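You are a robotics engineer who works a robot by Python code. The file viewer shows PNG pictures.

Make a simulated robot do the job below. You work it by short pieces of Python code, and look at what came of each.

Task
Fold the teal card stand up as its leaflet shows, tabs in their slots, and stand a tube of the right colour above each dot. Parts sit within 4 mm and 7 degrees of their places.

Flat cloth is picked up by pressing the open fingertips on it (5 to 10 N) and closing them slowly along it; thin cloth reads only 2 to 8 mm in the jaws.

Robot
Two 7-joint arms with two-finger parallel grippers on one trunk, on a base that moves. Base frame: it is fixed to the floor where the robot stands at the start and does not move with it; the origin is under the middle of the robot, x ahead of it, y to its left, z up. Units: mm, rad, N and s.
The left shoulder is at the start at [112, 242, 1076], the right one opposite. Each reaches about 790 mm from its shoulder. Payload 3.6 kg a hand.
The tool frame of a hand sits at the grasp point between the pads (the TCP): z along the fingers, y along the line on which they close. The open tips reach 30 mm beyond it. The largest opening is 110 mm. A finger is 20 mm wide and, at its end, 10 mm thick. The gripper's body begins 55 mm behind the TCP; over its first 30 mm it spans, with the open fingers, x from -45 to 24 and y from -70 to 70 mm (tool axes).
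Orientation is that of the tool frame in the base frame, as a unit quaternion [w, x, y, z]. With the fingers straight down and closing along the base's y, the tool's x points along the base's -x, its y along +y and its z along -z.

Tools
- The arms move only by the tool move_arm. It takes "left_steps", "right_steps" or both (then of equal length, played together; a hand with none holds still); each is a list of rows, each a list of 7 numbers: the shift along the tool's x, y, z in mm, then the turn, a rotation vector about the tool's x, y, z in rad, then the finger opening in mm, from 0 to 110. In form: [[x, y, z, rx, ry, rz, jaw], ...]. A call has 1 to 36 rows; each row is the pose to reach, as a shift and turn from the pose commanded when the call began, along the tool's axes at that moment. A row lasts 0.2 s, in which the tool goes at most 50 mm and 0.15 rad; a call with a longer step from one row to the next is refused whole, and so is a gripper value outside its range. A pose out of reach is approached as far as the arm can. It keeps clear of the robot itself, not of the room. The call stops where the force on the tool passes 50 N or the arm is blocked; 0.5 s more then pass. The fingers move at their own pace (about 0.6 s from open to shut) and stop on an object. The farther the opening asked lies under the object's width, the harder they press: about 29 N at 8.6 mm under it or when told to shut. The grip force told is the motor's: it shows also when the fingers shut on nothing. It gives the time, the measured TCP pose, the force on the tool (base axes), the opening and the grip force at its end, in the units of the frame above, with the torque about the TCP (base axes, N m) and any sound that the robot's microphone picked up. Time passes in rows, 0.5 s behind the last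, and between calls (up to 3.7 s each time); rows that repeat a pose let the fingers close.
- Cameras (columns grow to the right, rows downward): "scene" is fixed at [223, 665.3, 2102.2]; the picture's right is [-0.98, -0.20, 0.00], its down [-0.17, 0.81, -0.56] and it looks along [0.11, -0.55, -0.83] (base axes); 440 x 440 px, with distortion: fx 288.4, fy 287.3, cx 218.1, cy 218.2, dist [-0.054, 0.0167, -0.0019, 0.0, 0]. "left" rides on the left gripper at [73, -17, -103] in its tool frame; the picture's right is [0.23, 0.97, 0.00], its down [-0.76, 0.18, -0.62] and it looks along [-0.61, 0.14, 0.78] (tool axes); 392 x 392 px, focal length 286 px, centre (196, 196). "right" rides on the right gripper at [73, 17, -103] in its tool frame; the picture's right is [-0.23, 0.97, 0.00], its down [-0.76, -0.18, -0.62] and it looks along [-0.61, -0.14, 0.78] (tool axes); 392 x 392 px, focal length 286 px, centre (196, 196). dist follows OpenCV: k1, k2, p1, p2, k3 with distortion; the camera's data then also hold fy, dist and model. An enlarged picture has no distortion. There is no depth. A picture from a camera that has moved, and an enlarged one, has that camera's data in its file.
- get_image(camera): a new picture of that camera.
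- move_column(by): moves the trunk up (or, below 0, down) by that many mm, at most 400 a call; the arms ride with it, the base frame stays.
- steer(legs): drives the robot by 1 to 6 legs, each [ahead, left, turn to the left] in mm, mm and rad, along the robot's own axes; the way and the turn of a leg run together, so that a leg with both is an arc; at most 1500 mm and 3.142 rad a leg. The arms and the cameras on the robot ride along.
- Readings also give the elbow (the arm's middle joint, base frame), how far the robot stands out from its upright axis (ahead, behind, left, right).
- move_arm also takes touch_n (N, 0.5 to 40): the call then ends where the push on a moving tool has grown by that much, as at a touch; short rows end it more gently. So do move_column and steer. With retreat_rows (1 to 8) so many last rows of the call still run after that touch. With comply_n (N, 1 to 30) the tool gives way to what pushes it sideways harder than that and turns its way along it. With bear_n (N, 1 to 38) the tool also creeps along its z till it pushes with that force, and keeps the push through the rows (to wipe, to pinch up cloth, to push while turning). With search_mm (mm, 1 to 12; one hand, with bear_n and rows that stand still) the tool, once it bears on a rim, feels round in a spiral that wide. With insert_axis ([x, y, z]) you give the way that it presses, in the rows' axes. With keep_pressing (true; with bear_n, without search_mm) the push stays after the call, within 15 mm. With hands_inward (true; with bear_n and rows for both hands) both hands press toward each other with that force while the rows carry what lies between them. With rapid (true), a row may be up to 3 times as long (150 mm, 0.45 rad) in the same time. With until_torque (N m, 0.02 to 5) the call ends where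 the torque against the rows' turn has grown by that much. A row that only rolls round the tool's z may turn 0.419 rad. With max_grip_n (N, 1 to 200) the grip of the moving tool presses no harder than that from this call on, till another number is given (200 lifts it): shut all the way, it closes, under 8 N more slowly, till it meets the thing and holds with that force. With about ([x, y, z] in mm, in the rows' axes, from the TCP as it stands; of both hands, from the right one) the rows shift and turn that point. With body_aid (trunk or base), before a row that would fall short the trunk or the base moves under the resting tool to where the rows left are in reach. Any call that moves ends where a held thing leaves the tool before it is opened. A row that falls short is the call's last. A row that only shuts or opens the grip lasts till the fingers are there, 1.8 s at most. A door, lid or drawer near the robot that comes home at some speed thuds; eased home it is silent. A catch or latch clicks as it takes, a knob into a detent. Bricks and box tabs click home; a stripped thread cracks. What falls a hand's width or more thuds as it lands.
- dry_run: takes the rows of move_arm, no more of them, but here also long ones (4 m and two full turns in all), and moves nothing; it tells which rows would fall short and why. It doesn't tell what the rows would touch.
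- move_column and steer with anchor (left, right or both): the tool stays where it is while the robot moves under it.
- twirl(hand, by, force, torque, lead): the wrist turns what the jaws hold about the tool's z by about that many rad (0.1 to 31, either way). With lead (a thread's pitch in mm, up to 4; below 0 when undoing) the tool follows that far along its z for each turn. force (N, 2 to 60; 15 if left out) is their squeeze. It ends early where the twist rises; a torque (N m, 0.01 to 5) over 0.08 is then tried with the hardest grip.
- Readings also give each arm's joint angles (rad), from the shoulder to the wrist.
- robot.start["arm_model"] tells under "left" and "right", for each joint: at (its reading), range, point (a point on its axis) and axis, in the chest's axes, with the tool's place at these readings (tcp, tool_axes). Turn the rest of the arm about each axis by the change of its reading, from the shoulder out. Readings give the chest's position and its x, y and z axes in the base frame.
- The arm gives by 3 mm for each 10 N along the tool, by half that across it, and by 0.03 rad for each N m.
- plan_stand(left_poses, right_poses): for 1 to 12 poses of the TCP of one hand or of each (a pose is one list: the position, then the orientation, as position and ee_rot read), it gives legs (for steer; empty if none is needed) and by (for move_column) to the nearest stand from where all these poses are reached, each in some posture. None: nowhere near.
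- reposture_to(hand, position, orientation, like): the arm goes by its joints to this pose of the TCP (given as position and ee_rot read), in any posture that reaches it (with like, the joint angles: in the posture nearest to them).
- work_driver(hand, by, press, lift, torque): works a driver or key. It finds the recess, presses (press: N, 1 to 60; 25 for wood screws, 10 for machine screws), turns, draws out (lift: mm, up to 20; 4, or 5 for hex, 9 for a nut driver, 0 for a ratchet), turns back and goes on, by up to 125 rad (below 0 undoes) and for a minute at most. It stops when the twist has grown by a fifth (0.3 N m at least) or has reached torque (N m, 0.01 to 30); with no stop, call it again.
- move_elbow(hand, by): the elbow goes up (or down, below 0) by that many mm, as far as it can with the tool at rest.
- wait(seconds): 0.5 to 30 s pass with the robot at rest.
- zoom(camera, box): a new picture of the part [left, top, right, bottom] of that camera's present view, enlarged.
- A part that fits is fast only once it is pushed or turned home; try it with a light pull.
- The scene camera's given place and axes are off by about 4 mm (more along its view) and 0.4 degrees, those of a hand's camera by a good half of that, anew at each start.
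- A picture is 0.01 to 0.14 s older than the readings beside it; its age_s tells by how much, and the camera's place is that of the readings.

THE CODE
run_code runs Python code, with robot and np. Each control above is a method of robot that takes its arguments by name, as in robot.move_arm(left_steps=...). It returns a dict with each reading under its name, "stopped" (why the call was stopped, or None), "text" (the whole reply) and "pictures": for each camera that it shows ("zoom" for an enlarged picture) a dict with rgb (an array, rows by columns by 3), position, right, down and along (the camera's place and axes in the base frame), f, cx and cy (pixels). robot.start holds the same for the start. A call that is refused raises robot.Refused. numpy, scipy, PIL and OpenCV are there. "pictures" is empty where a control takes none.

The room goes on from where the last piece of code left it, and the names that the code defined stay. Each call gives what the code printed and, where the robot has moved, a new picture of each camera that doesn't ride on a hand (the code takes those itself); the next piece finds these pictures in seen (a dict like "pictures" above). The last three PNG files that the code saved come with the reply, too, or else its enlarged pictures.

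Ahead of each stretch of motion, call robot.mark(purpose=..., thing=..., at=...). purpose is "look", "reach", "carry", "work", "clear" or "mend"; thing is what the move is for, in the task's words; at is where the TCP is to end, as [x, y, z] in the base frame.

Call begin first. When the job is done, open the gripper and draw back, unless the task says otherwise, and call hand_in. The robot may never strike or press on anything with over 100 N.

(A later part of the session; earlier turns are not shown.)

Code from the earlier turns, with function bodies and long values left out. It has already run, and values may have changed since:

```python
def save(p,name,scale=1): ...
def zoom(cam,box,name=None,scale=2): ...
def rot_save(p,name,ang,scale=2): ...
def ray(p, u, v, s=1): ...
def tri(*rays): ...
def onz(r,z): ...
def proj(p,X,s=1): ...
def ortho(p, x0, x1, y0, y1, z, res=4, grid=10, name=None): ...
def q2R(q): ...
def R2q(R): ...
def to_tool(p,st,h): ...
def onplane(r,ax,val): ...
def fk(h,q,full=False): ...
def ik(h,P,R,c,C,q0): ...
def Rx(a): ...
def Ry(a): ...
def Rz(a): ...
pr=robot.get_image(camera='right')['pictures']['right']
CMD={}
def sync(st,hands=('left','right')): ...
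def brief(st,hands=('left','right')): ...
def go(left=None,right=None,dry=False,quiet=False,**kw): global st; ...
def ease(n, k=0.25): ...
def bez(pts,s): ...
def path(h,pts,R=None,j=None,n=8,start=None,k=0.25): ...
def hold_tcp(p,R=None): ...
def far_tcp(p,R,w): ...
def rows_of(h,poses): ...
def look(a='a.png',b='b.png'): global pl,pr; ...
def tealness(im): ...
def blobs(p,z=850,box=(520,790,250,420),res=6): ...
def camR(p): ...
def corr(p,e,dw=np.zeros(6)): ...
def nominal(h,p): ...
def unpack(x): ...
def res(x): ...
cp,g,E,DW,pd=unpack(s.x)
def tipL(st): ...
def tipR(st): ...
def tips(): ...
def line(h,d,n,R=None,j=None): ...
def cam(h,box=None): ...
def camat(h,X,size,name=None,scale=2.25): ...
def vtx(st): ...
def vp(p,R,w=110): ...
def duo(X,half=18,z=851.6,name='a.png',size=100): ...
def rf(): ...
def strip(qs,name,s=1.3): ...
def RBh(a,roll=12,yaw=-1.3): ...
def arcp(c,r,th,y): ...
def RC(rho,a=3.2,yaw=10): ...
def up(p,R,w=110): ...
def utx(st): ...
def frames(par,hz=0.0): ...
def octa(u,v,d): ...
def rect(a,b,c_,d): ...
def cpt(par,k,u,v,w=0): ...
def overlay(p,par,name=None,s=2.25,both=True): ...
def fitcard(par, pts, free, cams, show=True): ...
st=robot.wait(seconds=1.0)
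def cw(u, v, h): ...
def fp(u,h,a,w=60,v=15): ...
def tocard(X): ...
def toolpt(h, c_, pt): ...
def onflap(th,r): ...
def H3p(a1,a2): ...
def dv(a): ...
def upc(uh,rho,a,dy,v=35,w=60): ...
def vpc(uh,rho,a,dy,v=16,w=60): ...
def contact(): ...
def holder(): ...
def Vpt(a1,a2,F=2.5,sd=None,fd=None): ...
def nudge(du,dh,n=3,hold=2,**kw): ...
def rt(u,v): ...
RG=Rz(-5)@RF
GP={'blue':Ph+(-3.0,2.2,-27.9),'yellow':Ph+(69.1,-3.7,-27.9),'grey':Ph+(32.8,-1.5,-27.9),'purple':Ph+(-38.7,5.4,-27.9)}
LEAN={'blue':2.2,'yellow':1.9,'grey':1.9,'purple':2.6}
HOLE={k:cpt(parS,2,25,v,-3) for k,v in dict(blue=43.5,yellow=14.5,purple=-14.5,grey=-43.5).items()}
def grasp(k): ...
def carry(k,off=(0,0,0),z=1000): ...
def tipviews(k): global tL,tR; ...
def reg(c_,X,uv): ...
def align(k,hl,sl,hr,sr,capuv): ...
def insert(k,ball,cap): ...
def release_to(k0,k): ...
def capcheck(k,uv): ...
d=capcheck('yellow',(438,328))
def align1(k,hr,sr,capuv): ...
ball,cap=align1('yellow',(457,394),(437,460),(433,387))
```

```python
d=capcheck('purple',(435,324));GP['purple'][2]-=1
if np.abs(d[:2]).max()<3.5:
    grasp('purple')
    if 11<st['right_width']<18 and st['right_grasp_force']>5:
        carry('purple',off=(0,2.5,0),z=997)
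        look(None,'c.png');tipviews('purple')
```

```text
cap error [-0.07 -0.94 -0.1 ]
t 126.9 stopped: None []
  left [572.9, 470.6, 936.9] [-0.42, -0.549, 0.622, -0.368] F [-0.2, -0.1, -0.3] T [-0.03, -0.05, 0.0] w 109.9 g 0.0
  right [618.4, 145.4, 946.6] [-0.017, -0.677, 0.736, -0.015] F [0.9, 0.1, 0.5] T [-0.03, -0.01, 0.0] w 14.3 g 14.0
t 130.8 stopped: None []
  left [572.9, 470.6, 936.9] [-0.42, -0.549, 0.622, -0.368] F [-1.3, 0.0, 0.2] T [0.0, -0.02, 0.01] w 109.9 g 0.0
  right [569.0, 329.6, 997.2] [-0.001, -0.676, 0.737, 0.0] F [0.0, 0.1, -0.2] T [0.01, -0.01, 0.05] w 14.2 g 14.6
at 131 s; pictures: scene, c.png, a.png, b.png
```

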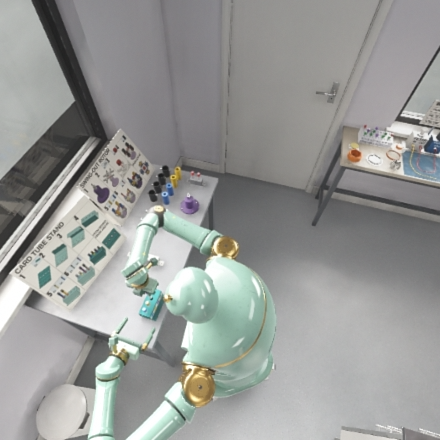

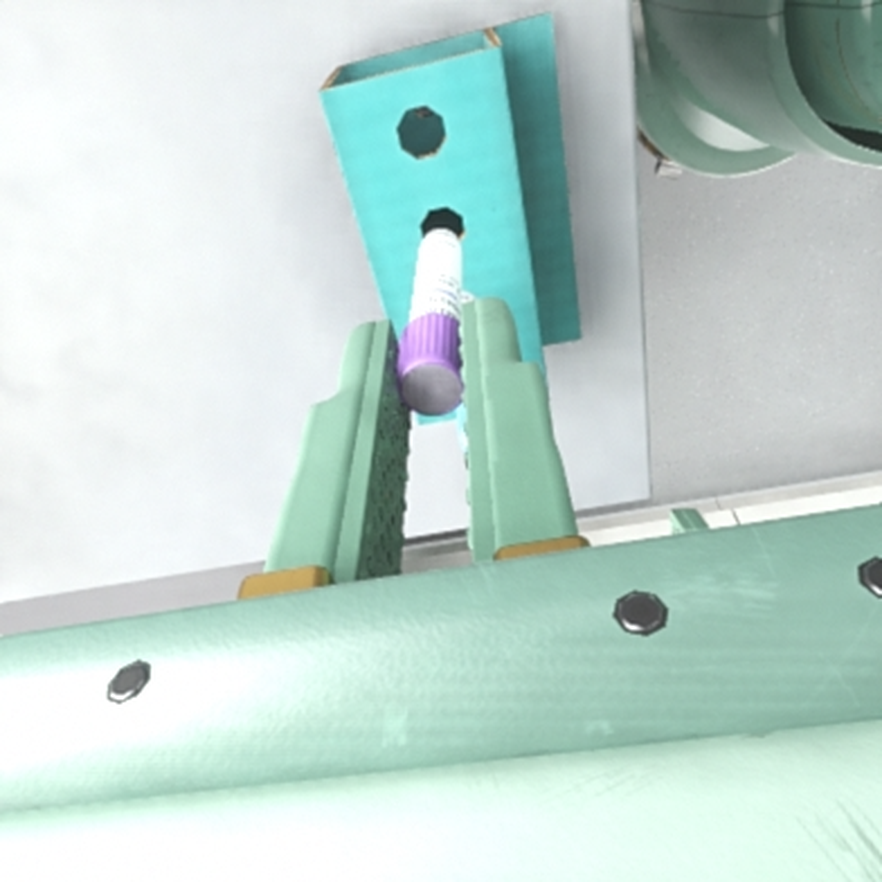

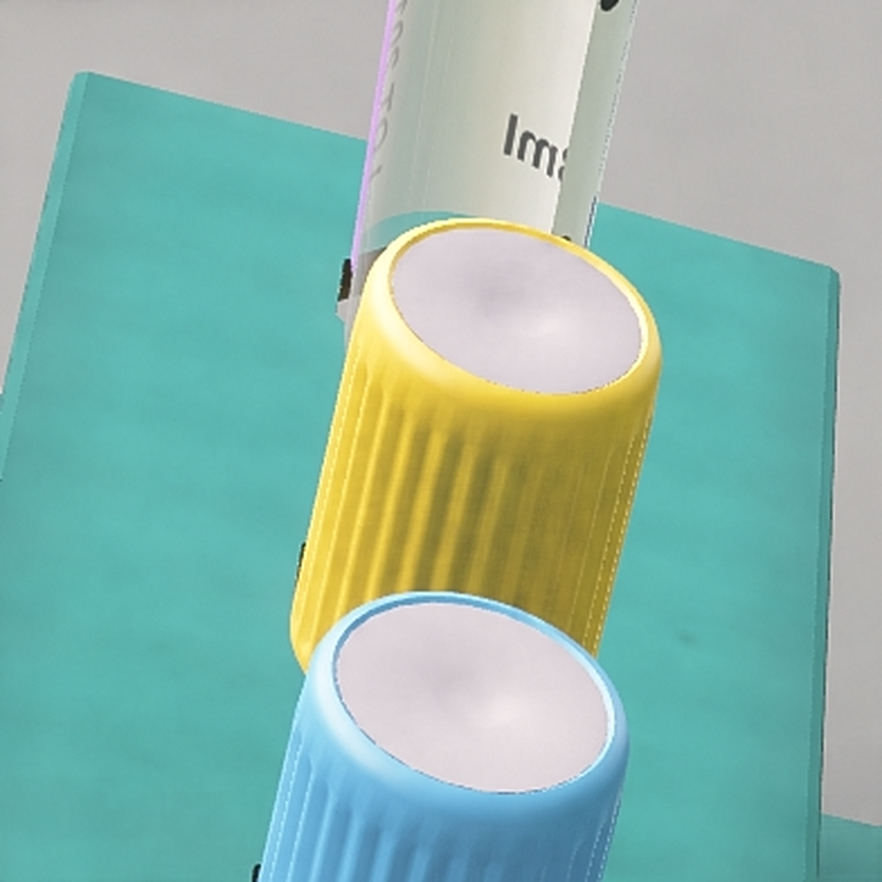

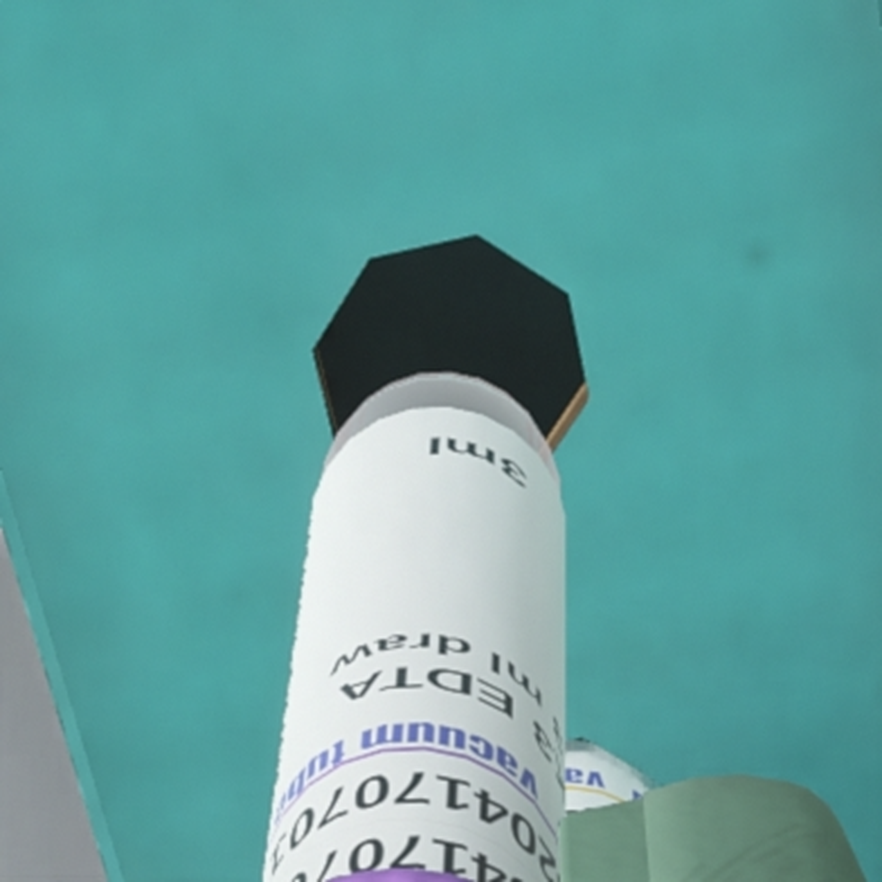

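```python
ball,cap=align1('purple',(451,374),(440,493),(433,389))
if np.abs(ball[:2]).max()<4:
    insert('purple',ball+(0,0,0.2),cap)
look('a.png',None);camat('right',HOLE['purple'],90,'b.png');
```

```text
ball [ 0.66  0.17 15.5 ] cap [ 2.26  0.05 89.7 ] in tool [-0.47  0.92 87.2 ] [-0.35 -0.5  13.  ]
t 133.7 stopped: None []
  left [572.9, 470.7, 936.9] [-0.42, -0.549, 0.622, -0.368] F [-0.2, 0.4, -0.6] T [0.01, 0.0, 0.01] w 109.9 g 0.1
  right [566.1, 330.0, 945.0] [0.005, -0.677, 0.736, -0.005] F [0.8, 0.3, 0.0] T [0.0, -0.03, 0.0] w 14.2 g 14.2
planned [565.64 329.91 944.02]
at 134 s; pictures: scene, a.png, b.png
```

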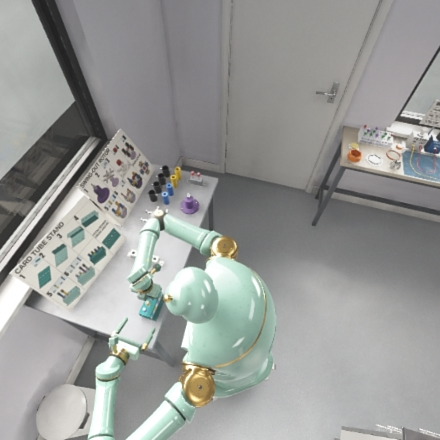

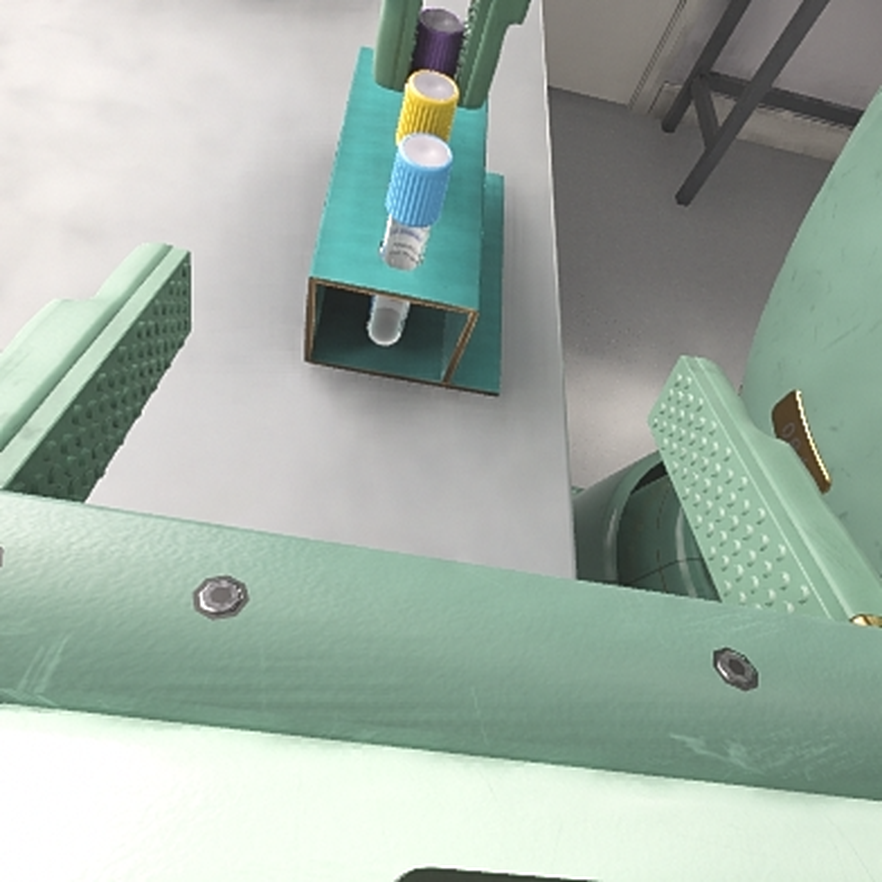

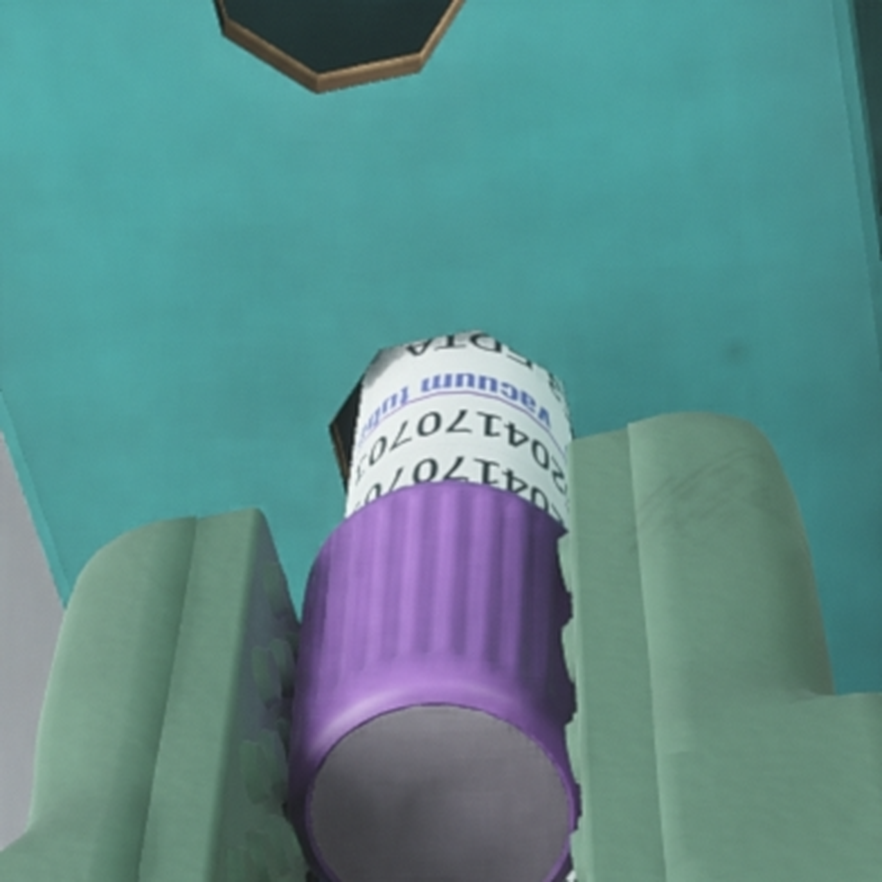

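```python
release_to('purple','grey');look('b.png','a.png')
```

```text
t 137.6 stopped: None []
  left [572.9, 470.5, 936.9] [-0.42, -0.549, 0.622, -0.368] F [-0.1, -0.7, -0.1] T [0.06, 0.01, -0.01] w 109.9 g 0.0
  right [688.8, 139.7, 973.4] [-0.01, -0.678, 0.735, -0.011] F [0.5, -0.7, 0.8] T [0.02, 0.01, 0.01] w 27.5 g 0.1
at 138 s; pictures: scene, b.png, a.png
```

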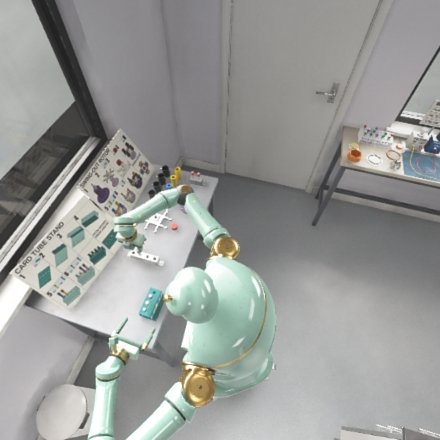

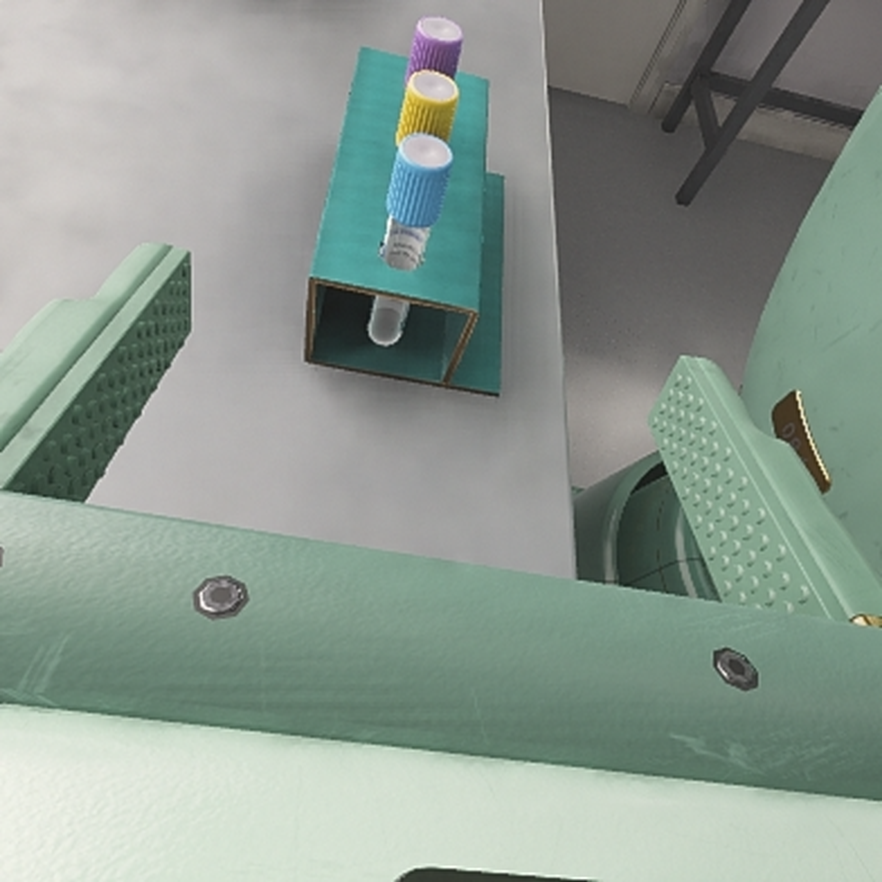

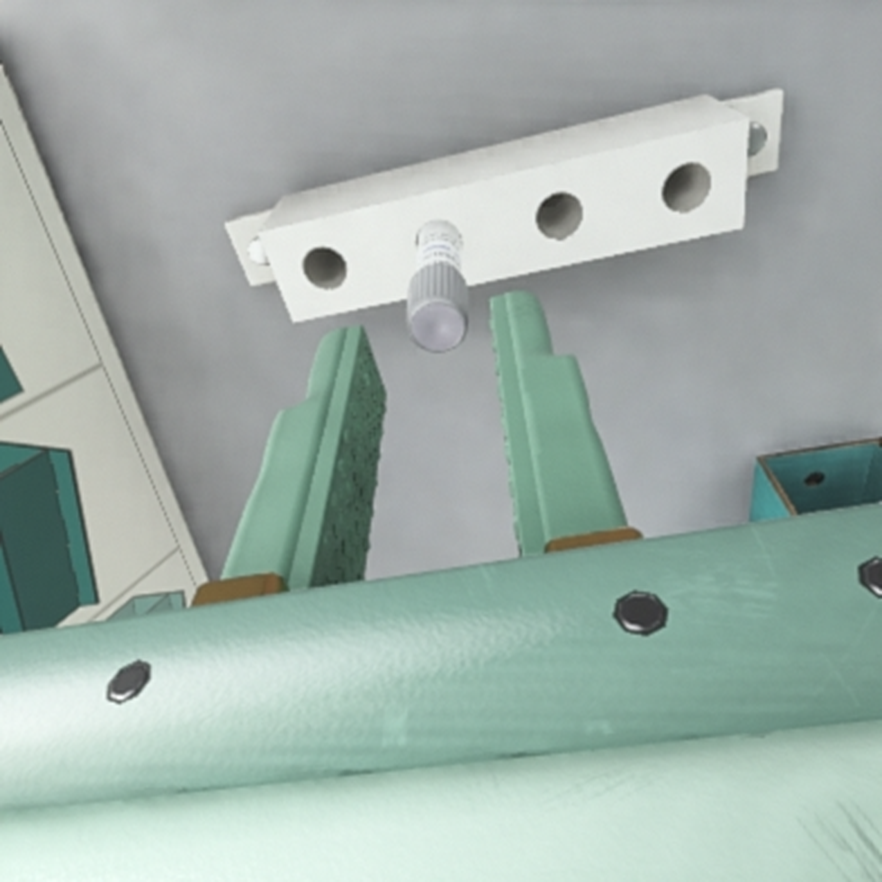

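```python
d=capcheck('grey',(437,326));GP['grey'][2]-=1
if np.abs(d[:2]).max()<3.5:
    grasp('grey')
    if 11<st['right_width']<18 and st['right_grasp_force']>5:
        carry('grey',off=(-0.8,2.7,0),z=997)
        look(None,'c.png');tR=camat('right',HOLE['grey']+(0,0,10),66,'b.png')
```

```text
cap error [-0.28  0.06  0.02]
t 140.1 stopped: None []
  left [572.9, 470.6, 936.8] [-0.42, -0.549, 0.622, -0.368] F [0.7, -0.6, -0.5] T [0.0, 0.0, -0.02] w 109.9 g 0.0
  right [689.7, 138.0, 945.5] [-0.011, -0.677, 0.735, -0.011] F [-0.5, -1.1, -0.2] T [-0.04, 0.01, 0.05] w 14.1 g 14.8
t 143.9 stopped: None []
  left [572.9, 470.7, 936.9] [-0.42, -0.549, 0.622, -0.368] F [-0.2, 0.3, 0.4] T [0.01, 0.01, -0.02] w 109.9 g 0.1
  right [567.1, 302.0, 997.2] [-0.003, -0.676, 0.737, 0.0] F [-0.5, 0.1, -0.3] T [-0.02, -0.01, 0.01] w 14.1 g 14.9
at 144 s; pictures: scene, c.png, b.png
```

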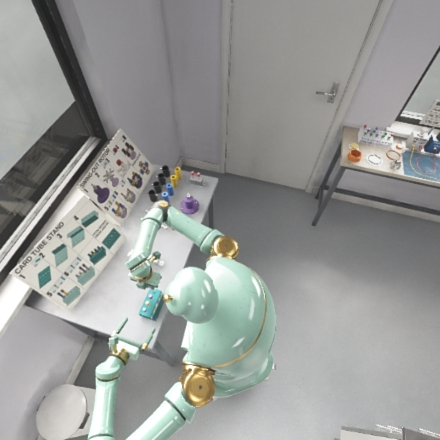

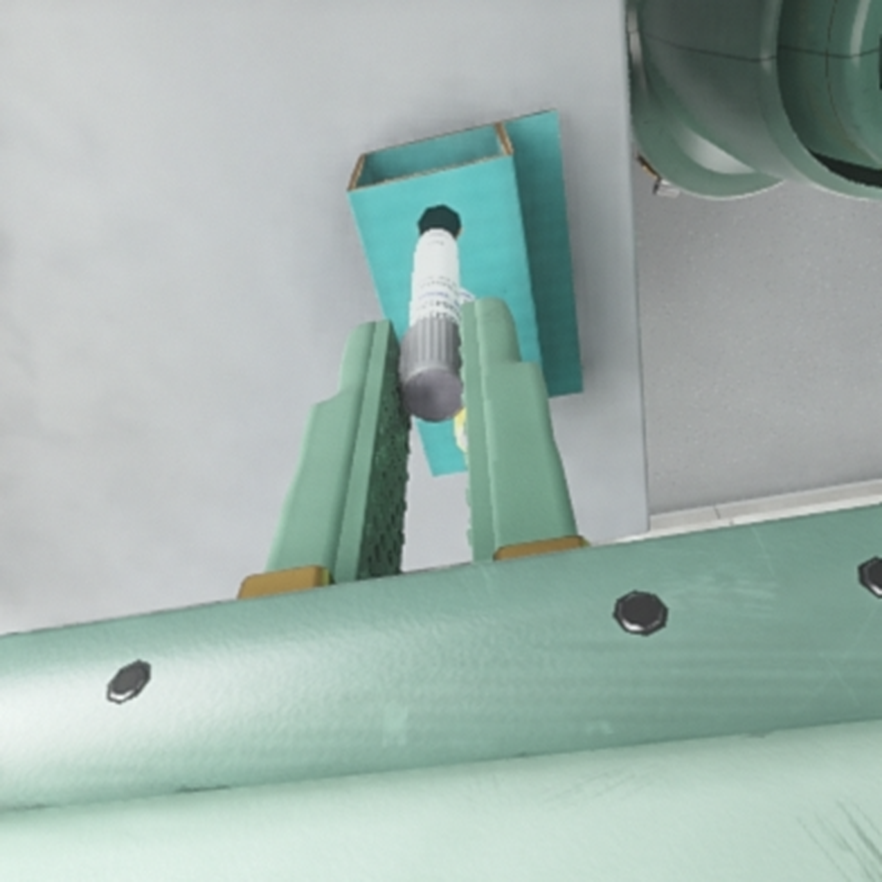

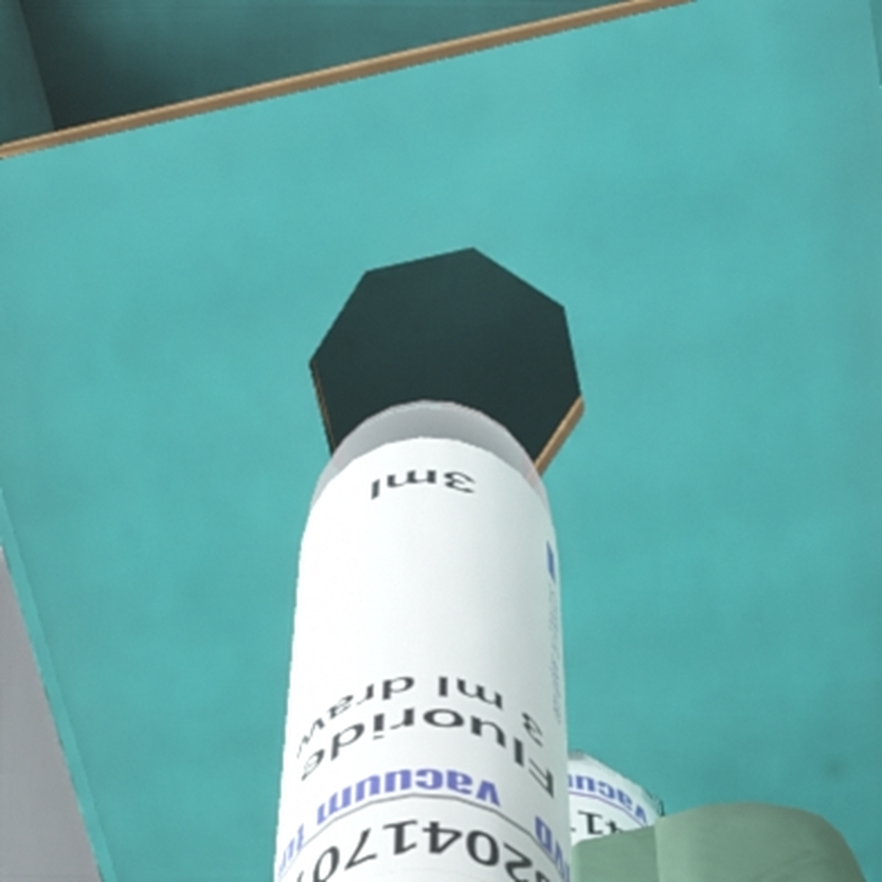

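```python
ball,cap=align1('grey',(447,386),(431,522),(434,395))
if np.abs(ball[:2]).max()<4:
    insert('grey',ball+(-0.3,0,0.8),cap+(-0.3,0,0))
look('a.png','b.png')
```

```text
ball [ 1.13  0.99 15.5 ] cap [ 1.93  2.7  89.69] in tool [-0.33 -0.2  87.2 ] [-1.87 -0.64 13.  ]
t 147.0 stopped: None []
  left [572.9, 470.7, 936.9] [-0.42, -0.549, 0.622, -0.368] F [0.8, 0.5, 0.7] T [0.01, 0.03, 0.0] w 109.9 g 0.0
  right [564.2, 297.6, 943.7] [0.01, -0.676, 0.737, 0.007] F [-0.4, 0.3, 0.5] T [-0.02, 0.0, 0.02] w 14.1 g 14.4
planned [562.86 298.25 943.43]
at 147 s; pictures: scene, a.png, b.png
```

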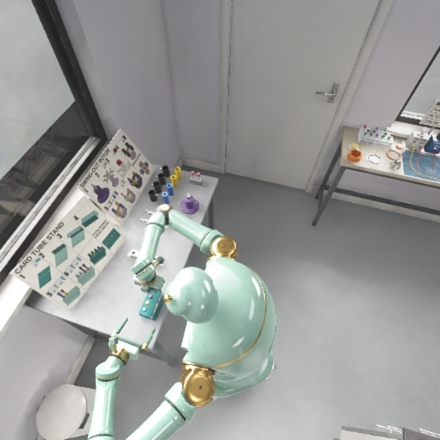

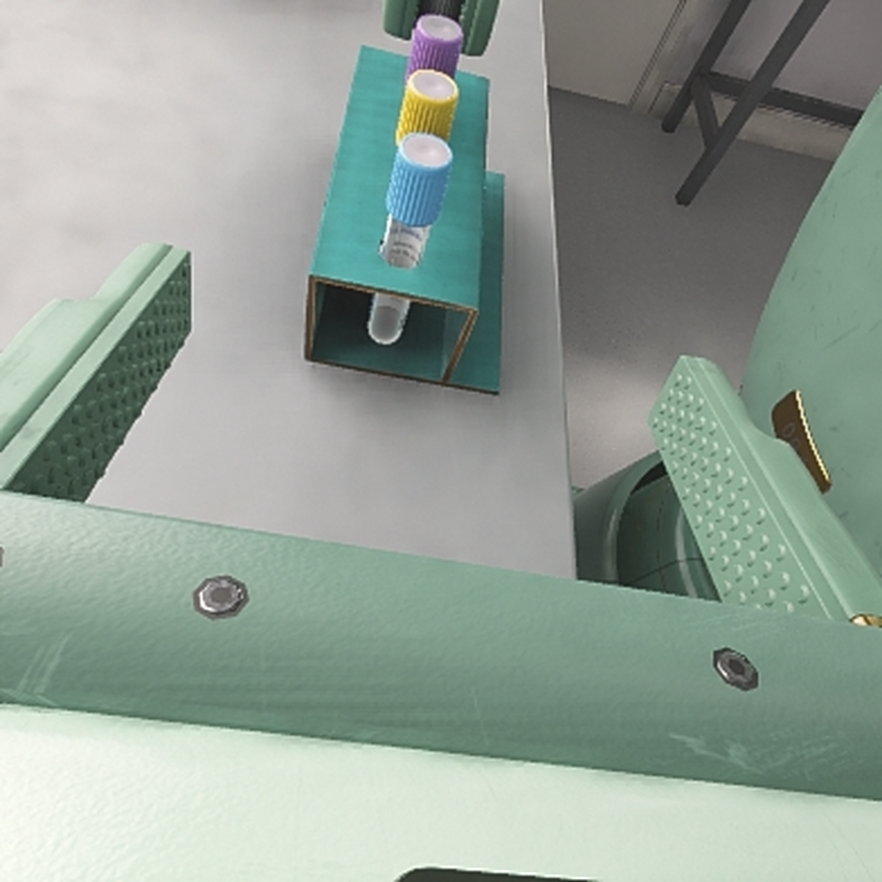

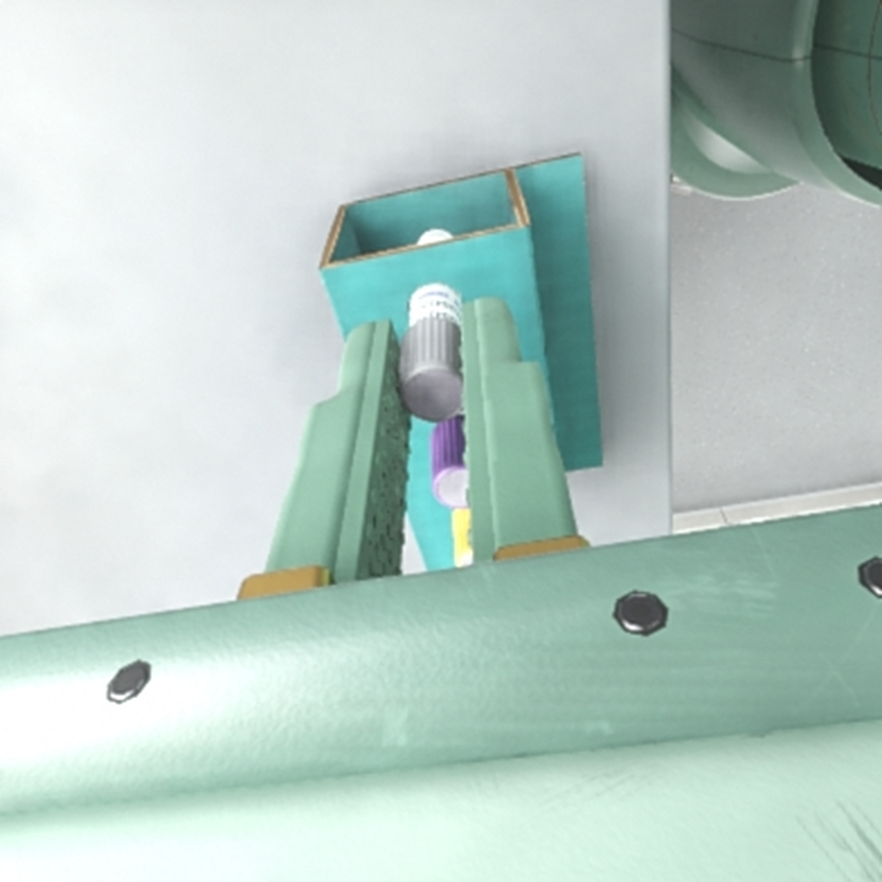

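```python
P0,R0,_=CMD['right'];T=np.array([510,230,1040.])
w=[(P0+(0,0,d),R0,j) for d,j in((4,40),(13,50),(26,60))]
w+=path('right',[P0+(0,0,75),T],RG,110,n=7,start=w[-1],k=0.2)
Lw=path('left',[CMD['left'][0]+(0,50,70)],n=10)
r=go(Lw,w,dry=True)
if 'every row' in r['text']:
    robot.mark(purpose='clear',thing='grey tube',at=[float(v) for v in T])
    go(right=[(P0,R0,32)],quiet=True)
    go(Lw,w)
    fL=camat('left',cw(-25,0,45),170,'a.png');fR=camat('right',cw(-30,0,40),160,'b.png');fS=cam('scene',[130,282,174,326]);save(fS,'c.png',2)
```

```text
every row is in reach
t 150.2 stopped: None []
  left [573.5, 520.5, 1006.3] [-0.42, -0.549, 0.622, -0.368] F [0.2, 0.2, -0.4] T [0.0, 0.01, 0.02] w 109.9 g 0.0
  right [511.5, 228.1, 1040.5] [-0.001, -0.675, 0.737, 0.001] F [0.7, 0.3, -0.3] T [0.01, 0.01, 0.01] w 109.7 g 0.1
at 150 s; pictures: scene, a.png, b.png, c.png
```

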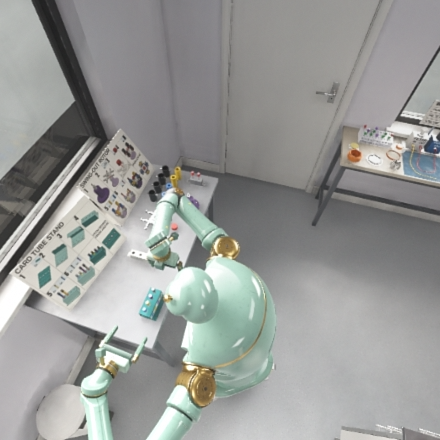

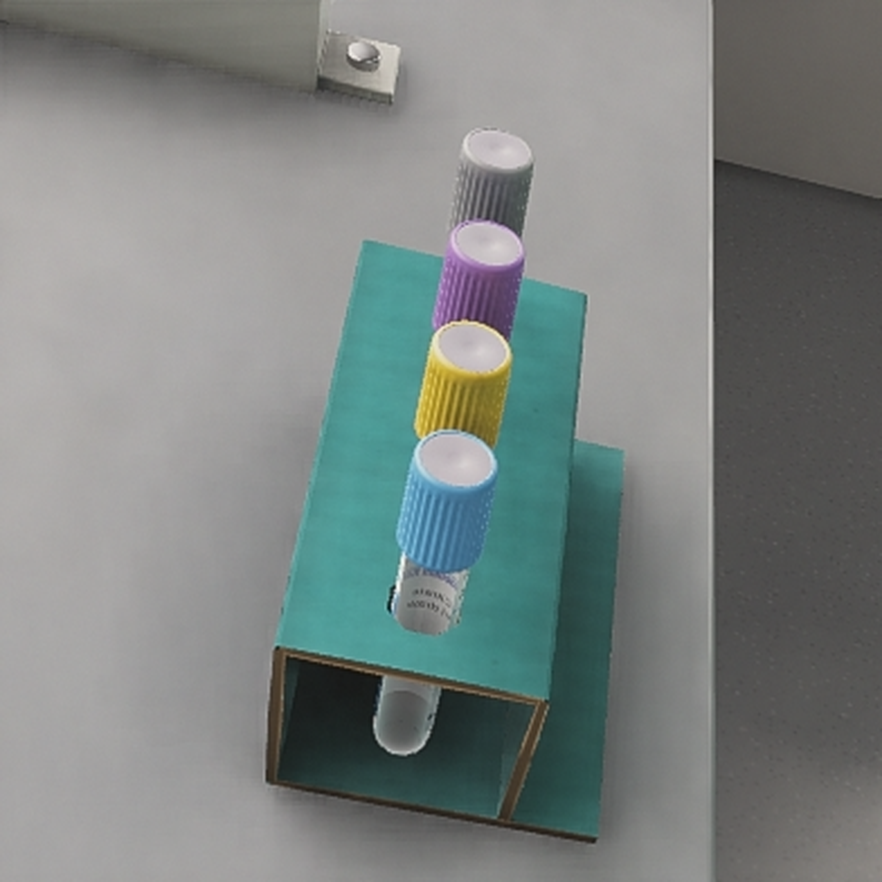

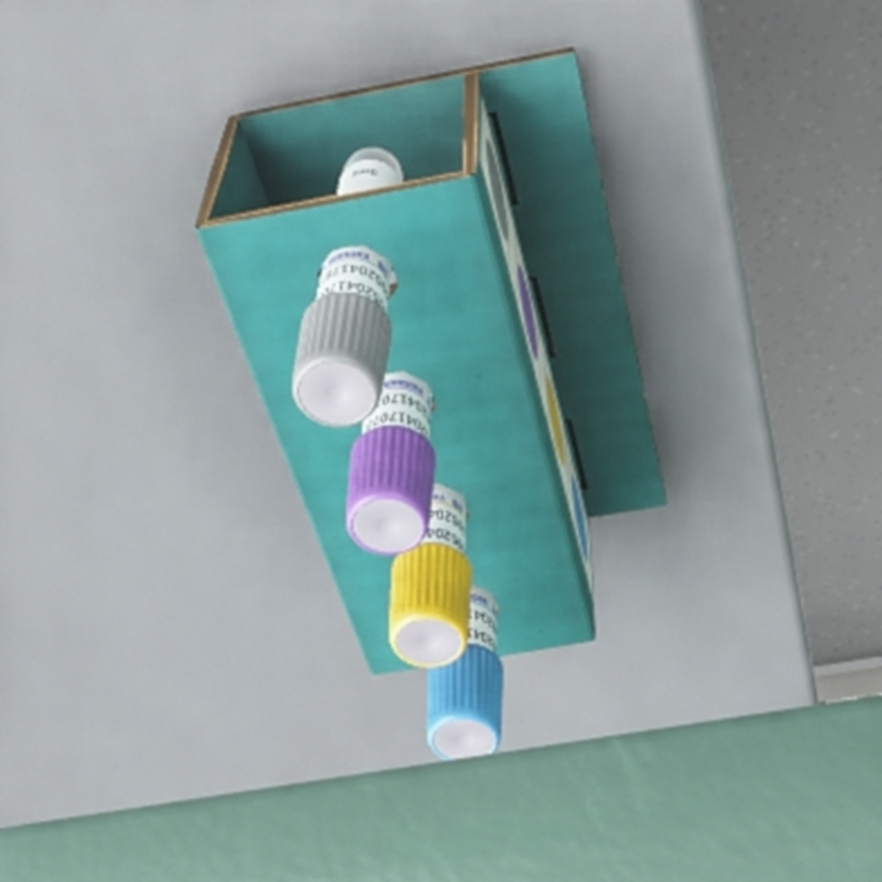

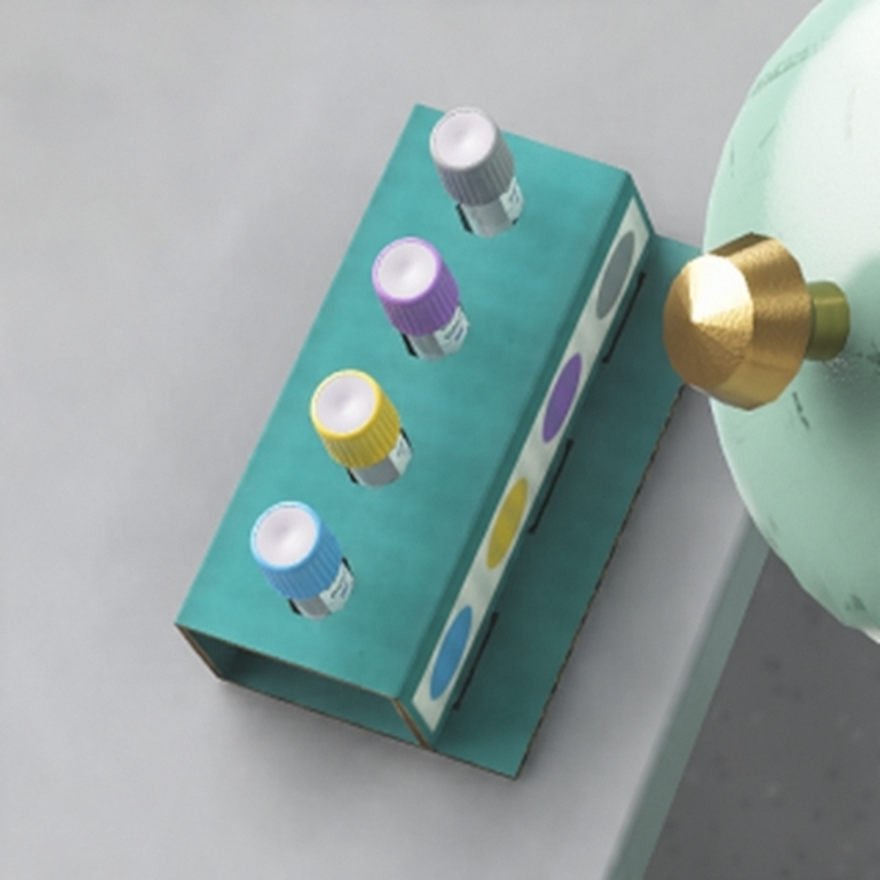

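```python
pts=[('L',(0,-71,60,0),(600,836),2.25),('L',(0,-71,-60,0),(625,451),2.25),('L',(1,0,60,-3),(266,780),2.25),('L',(2,0,60,-3),(279,646),2.25),('L',(2,50,60,-3),(544,697),2.25),('L',(2,0,-60,-3),(367,240),2.25),('L',(2,50,-60,-3),(583,292),2.25),('L',(3,40.5,60,-3),(513,821),2.25),
('R',(0,-71,-60,0),(576,52),2.25),('R',(0,-71,60,0),(666,505),2.25),('R',(2,0,-60,-3),(200,230),2.25),('R',(2,50,-60,-3),(470,177),2.25),('R',(2,0,60,-3),(373,674),2.25),('R',(2,50,60,-3),(591,639),2.25),('R',(1,0,-60,-3),(229,118),2.25),('R',(3,40.5,-60,-3),(480,72),2.25)]
par,cc=fitcard([594,340,851.6,-5.5,90,90,90],pts,[0,1,3,4,5,6],{'L':fL,'R':fR})
for k,v,a,b in[('blue',43.5,(456,459),(465,738)),('yellow',14.5,(473,346),(428,640)),('purple',-14.5,(486,244),(386,524)),('grey',-43.5,(498,150),(336,392))]:
    X,e=tri(ray(cc['L'],*a,2.25),ray(cc['R'],*b,2.25));d=tocard(X)-(-25,v,0);print(k,d,'lean deg',round(np.degrees(np.hypot(*d[:2])/74),1),e)
zoom('scene',[130,150,220,240],'a.png',2);
```

```text
card [593.79 339.42 851.6   -6.01  90.19  90.3   89.77] res px [ 1.3  0.5  1.7 -0.1 -2.9  0.5  1.1 -1.   0.6  0.2 -0.8 -0.6 -0.3  0.  -0.8  0.8  1.5  0.8  2.1 -0.8  0.4 -1.3 -0.7 -0.   0.8  0.2 -1.1  1.8 -3.   0.6  0.5
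 -1.1] {'L': array([0.64, 1.33, 1.26]), 'R': array([-0.64, -1.33,  1.56])}
blue [-1.03  0.24 80.56] lean deg 0.8 [0.14, 0.14]
yellow [-0.85  0.16 80.85] lean deg 0.7 [0.11, 0.11]
purple [-0.51 -0.68 80.51] lean deg 0.7 [0.08, 0.08]
grey [-0.03 -1.85 80.46] lean deg 1.4 [0.19, 0.19]
at 150 s; pictures: a.png
```

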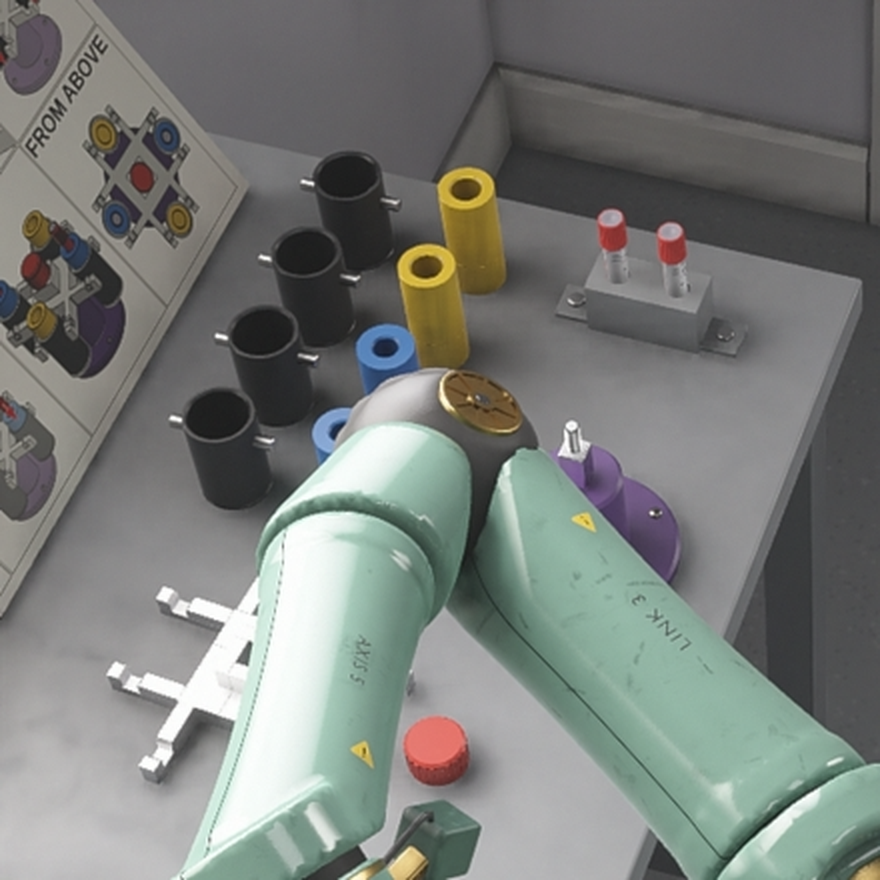

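Request:
hand_in()

```text
Handed in.
```

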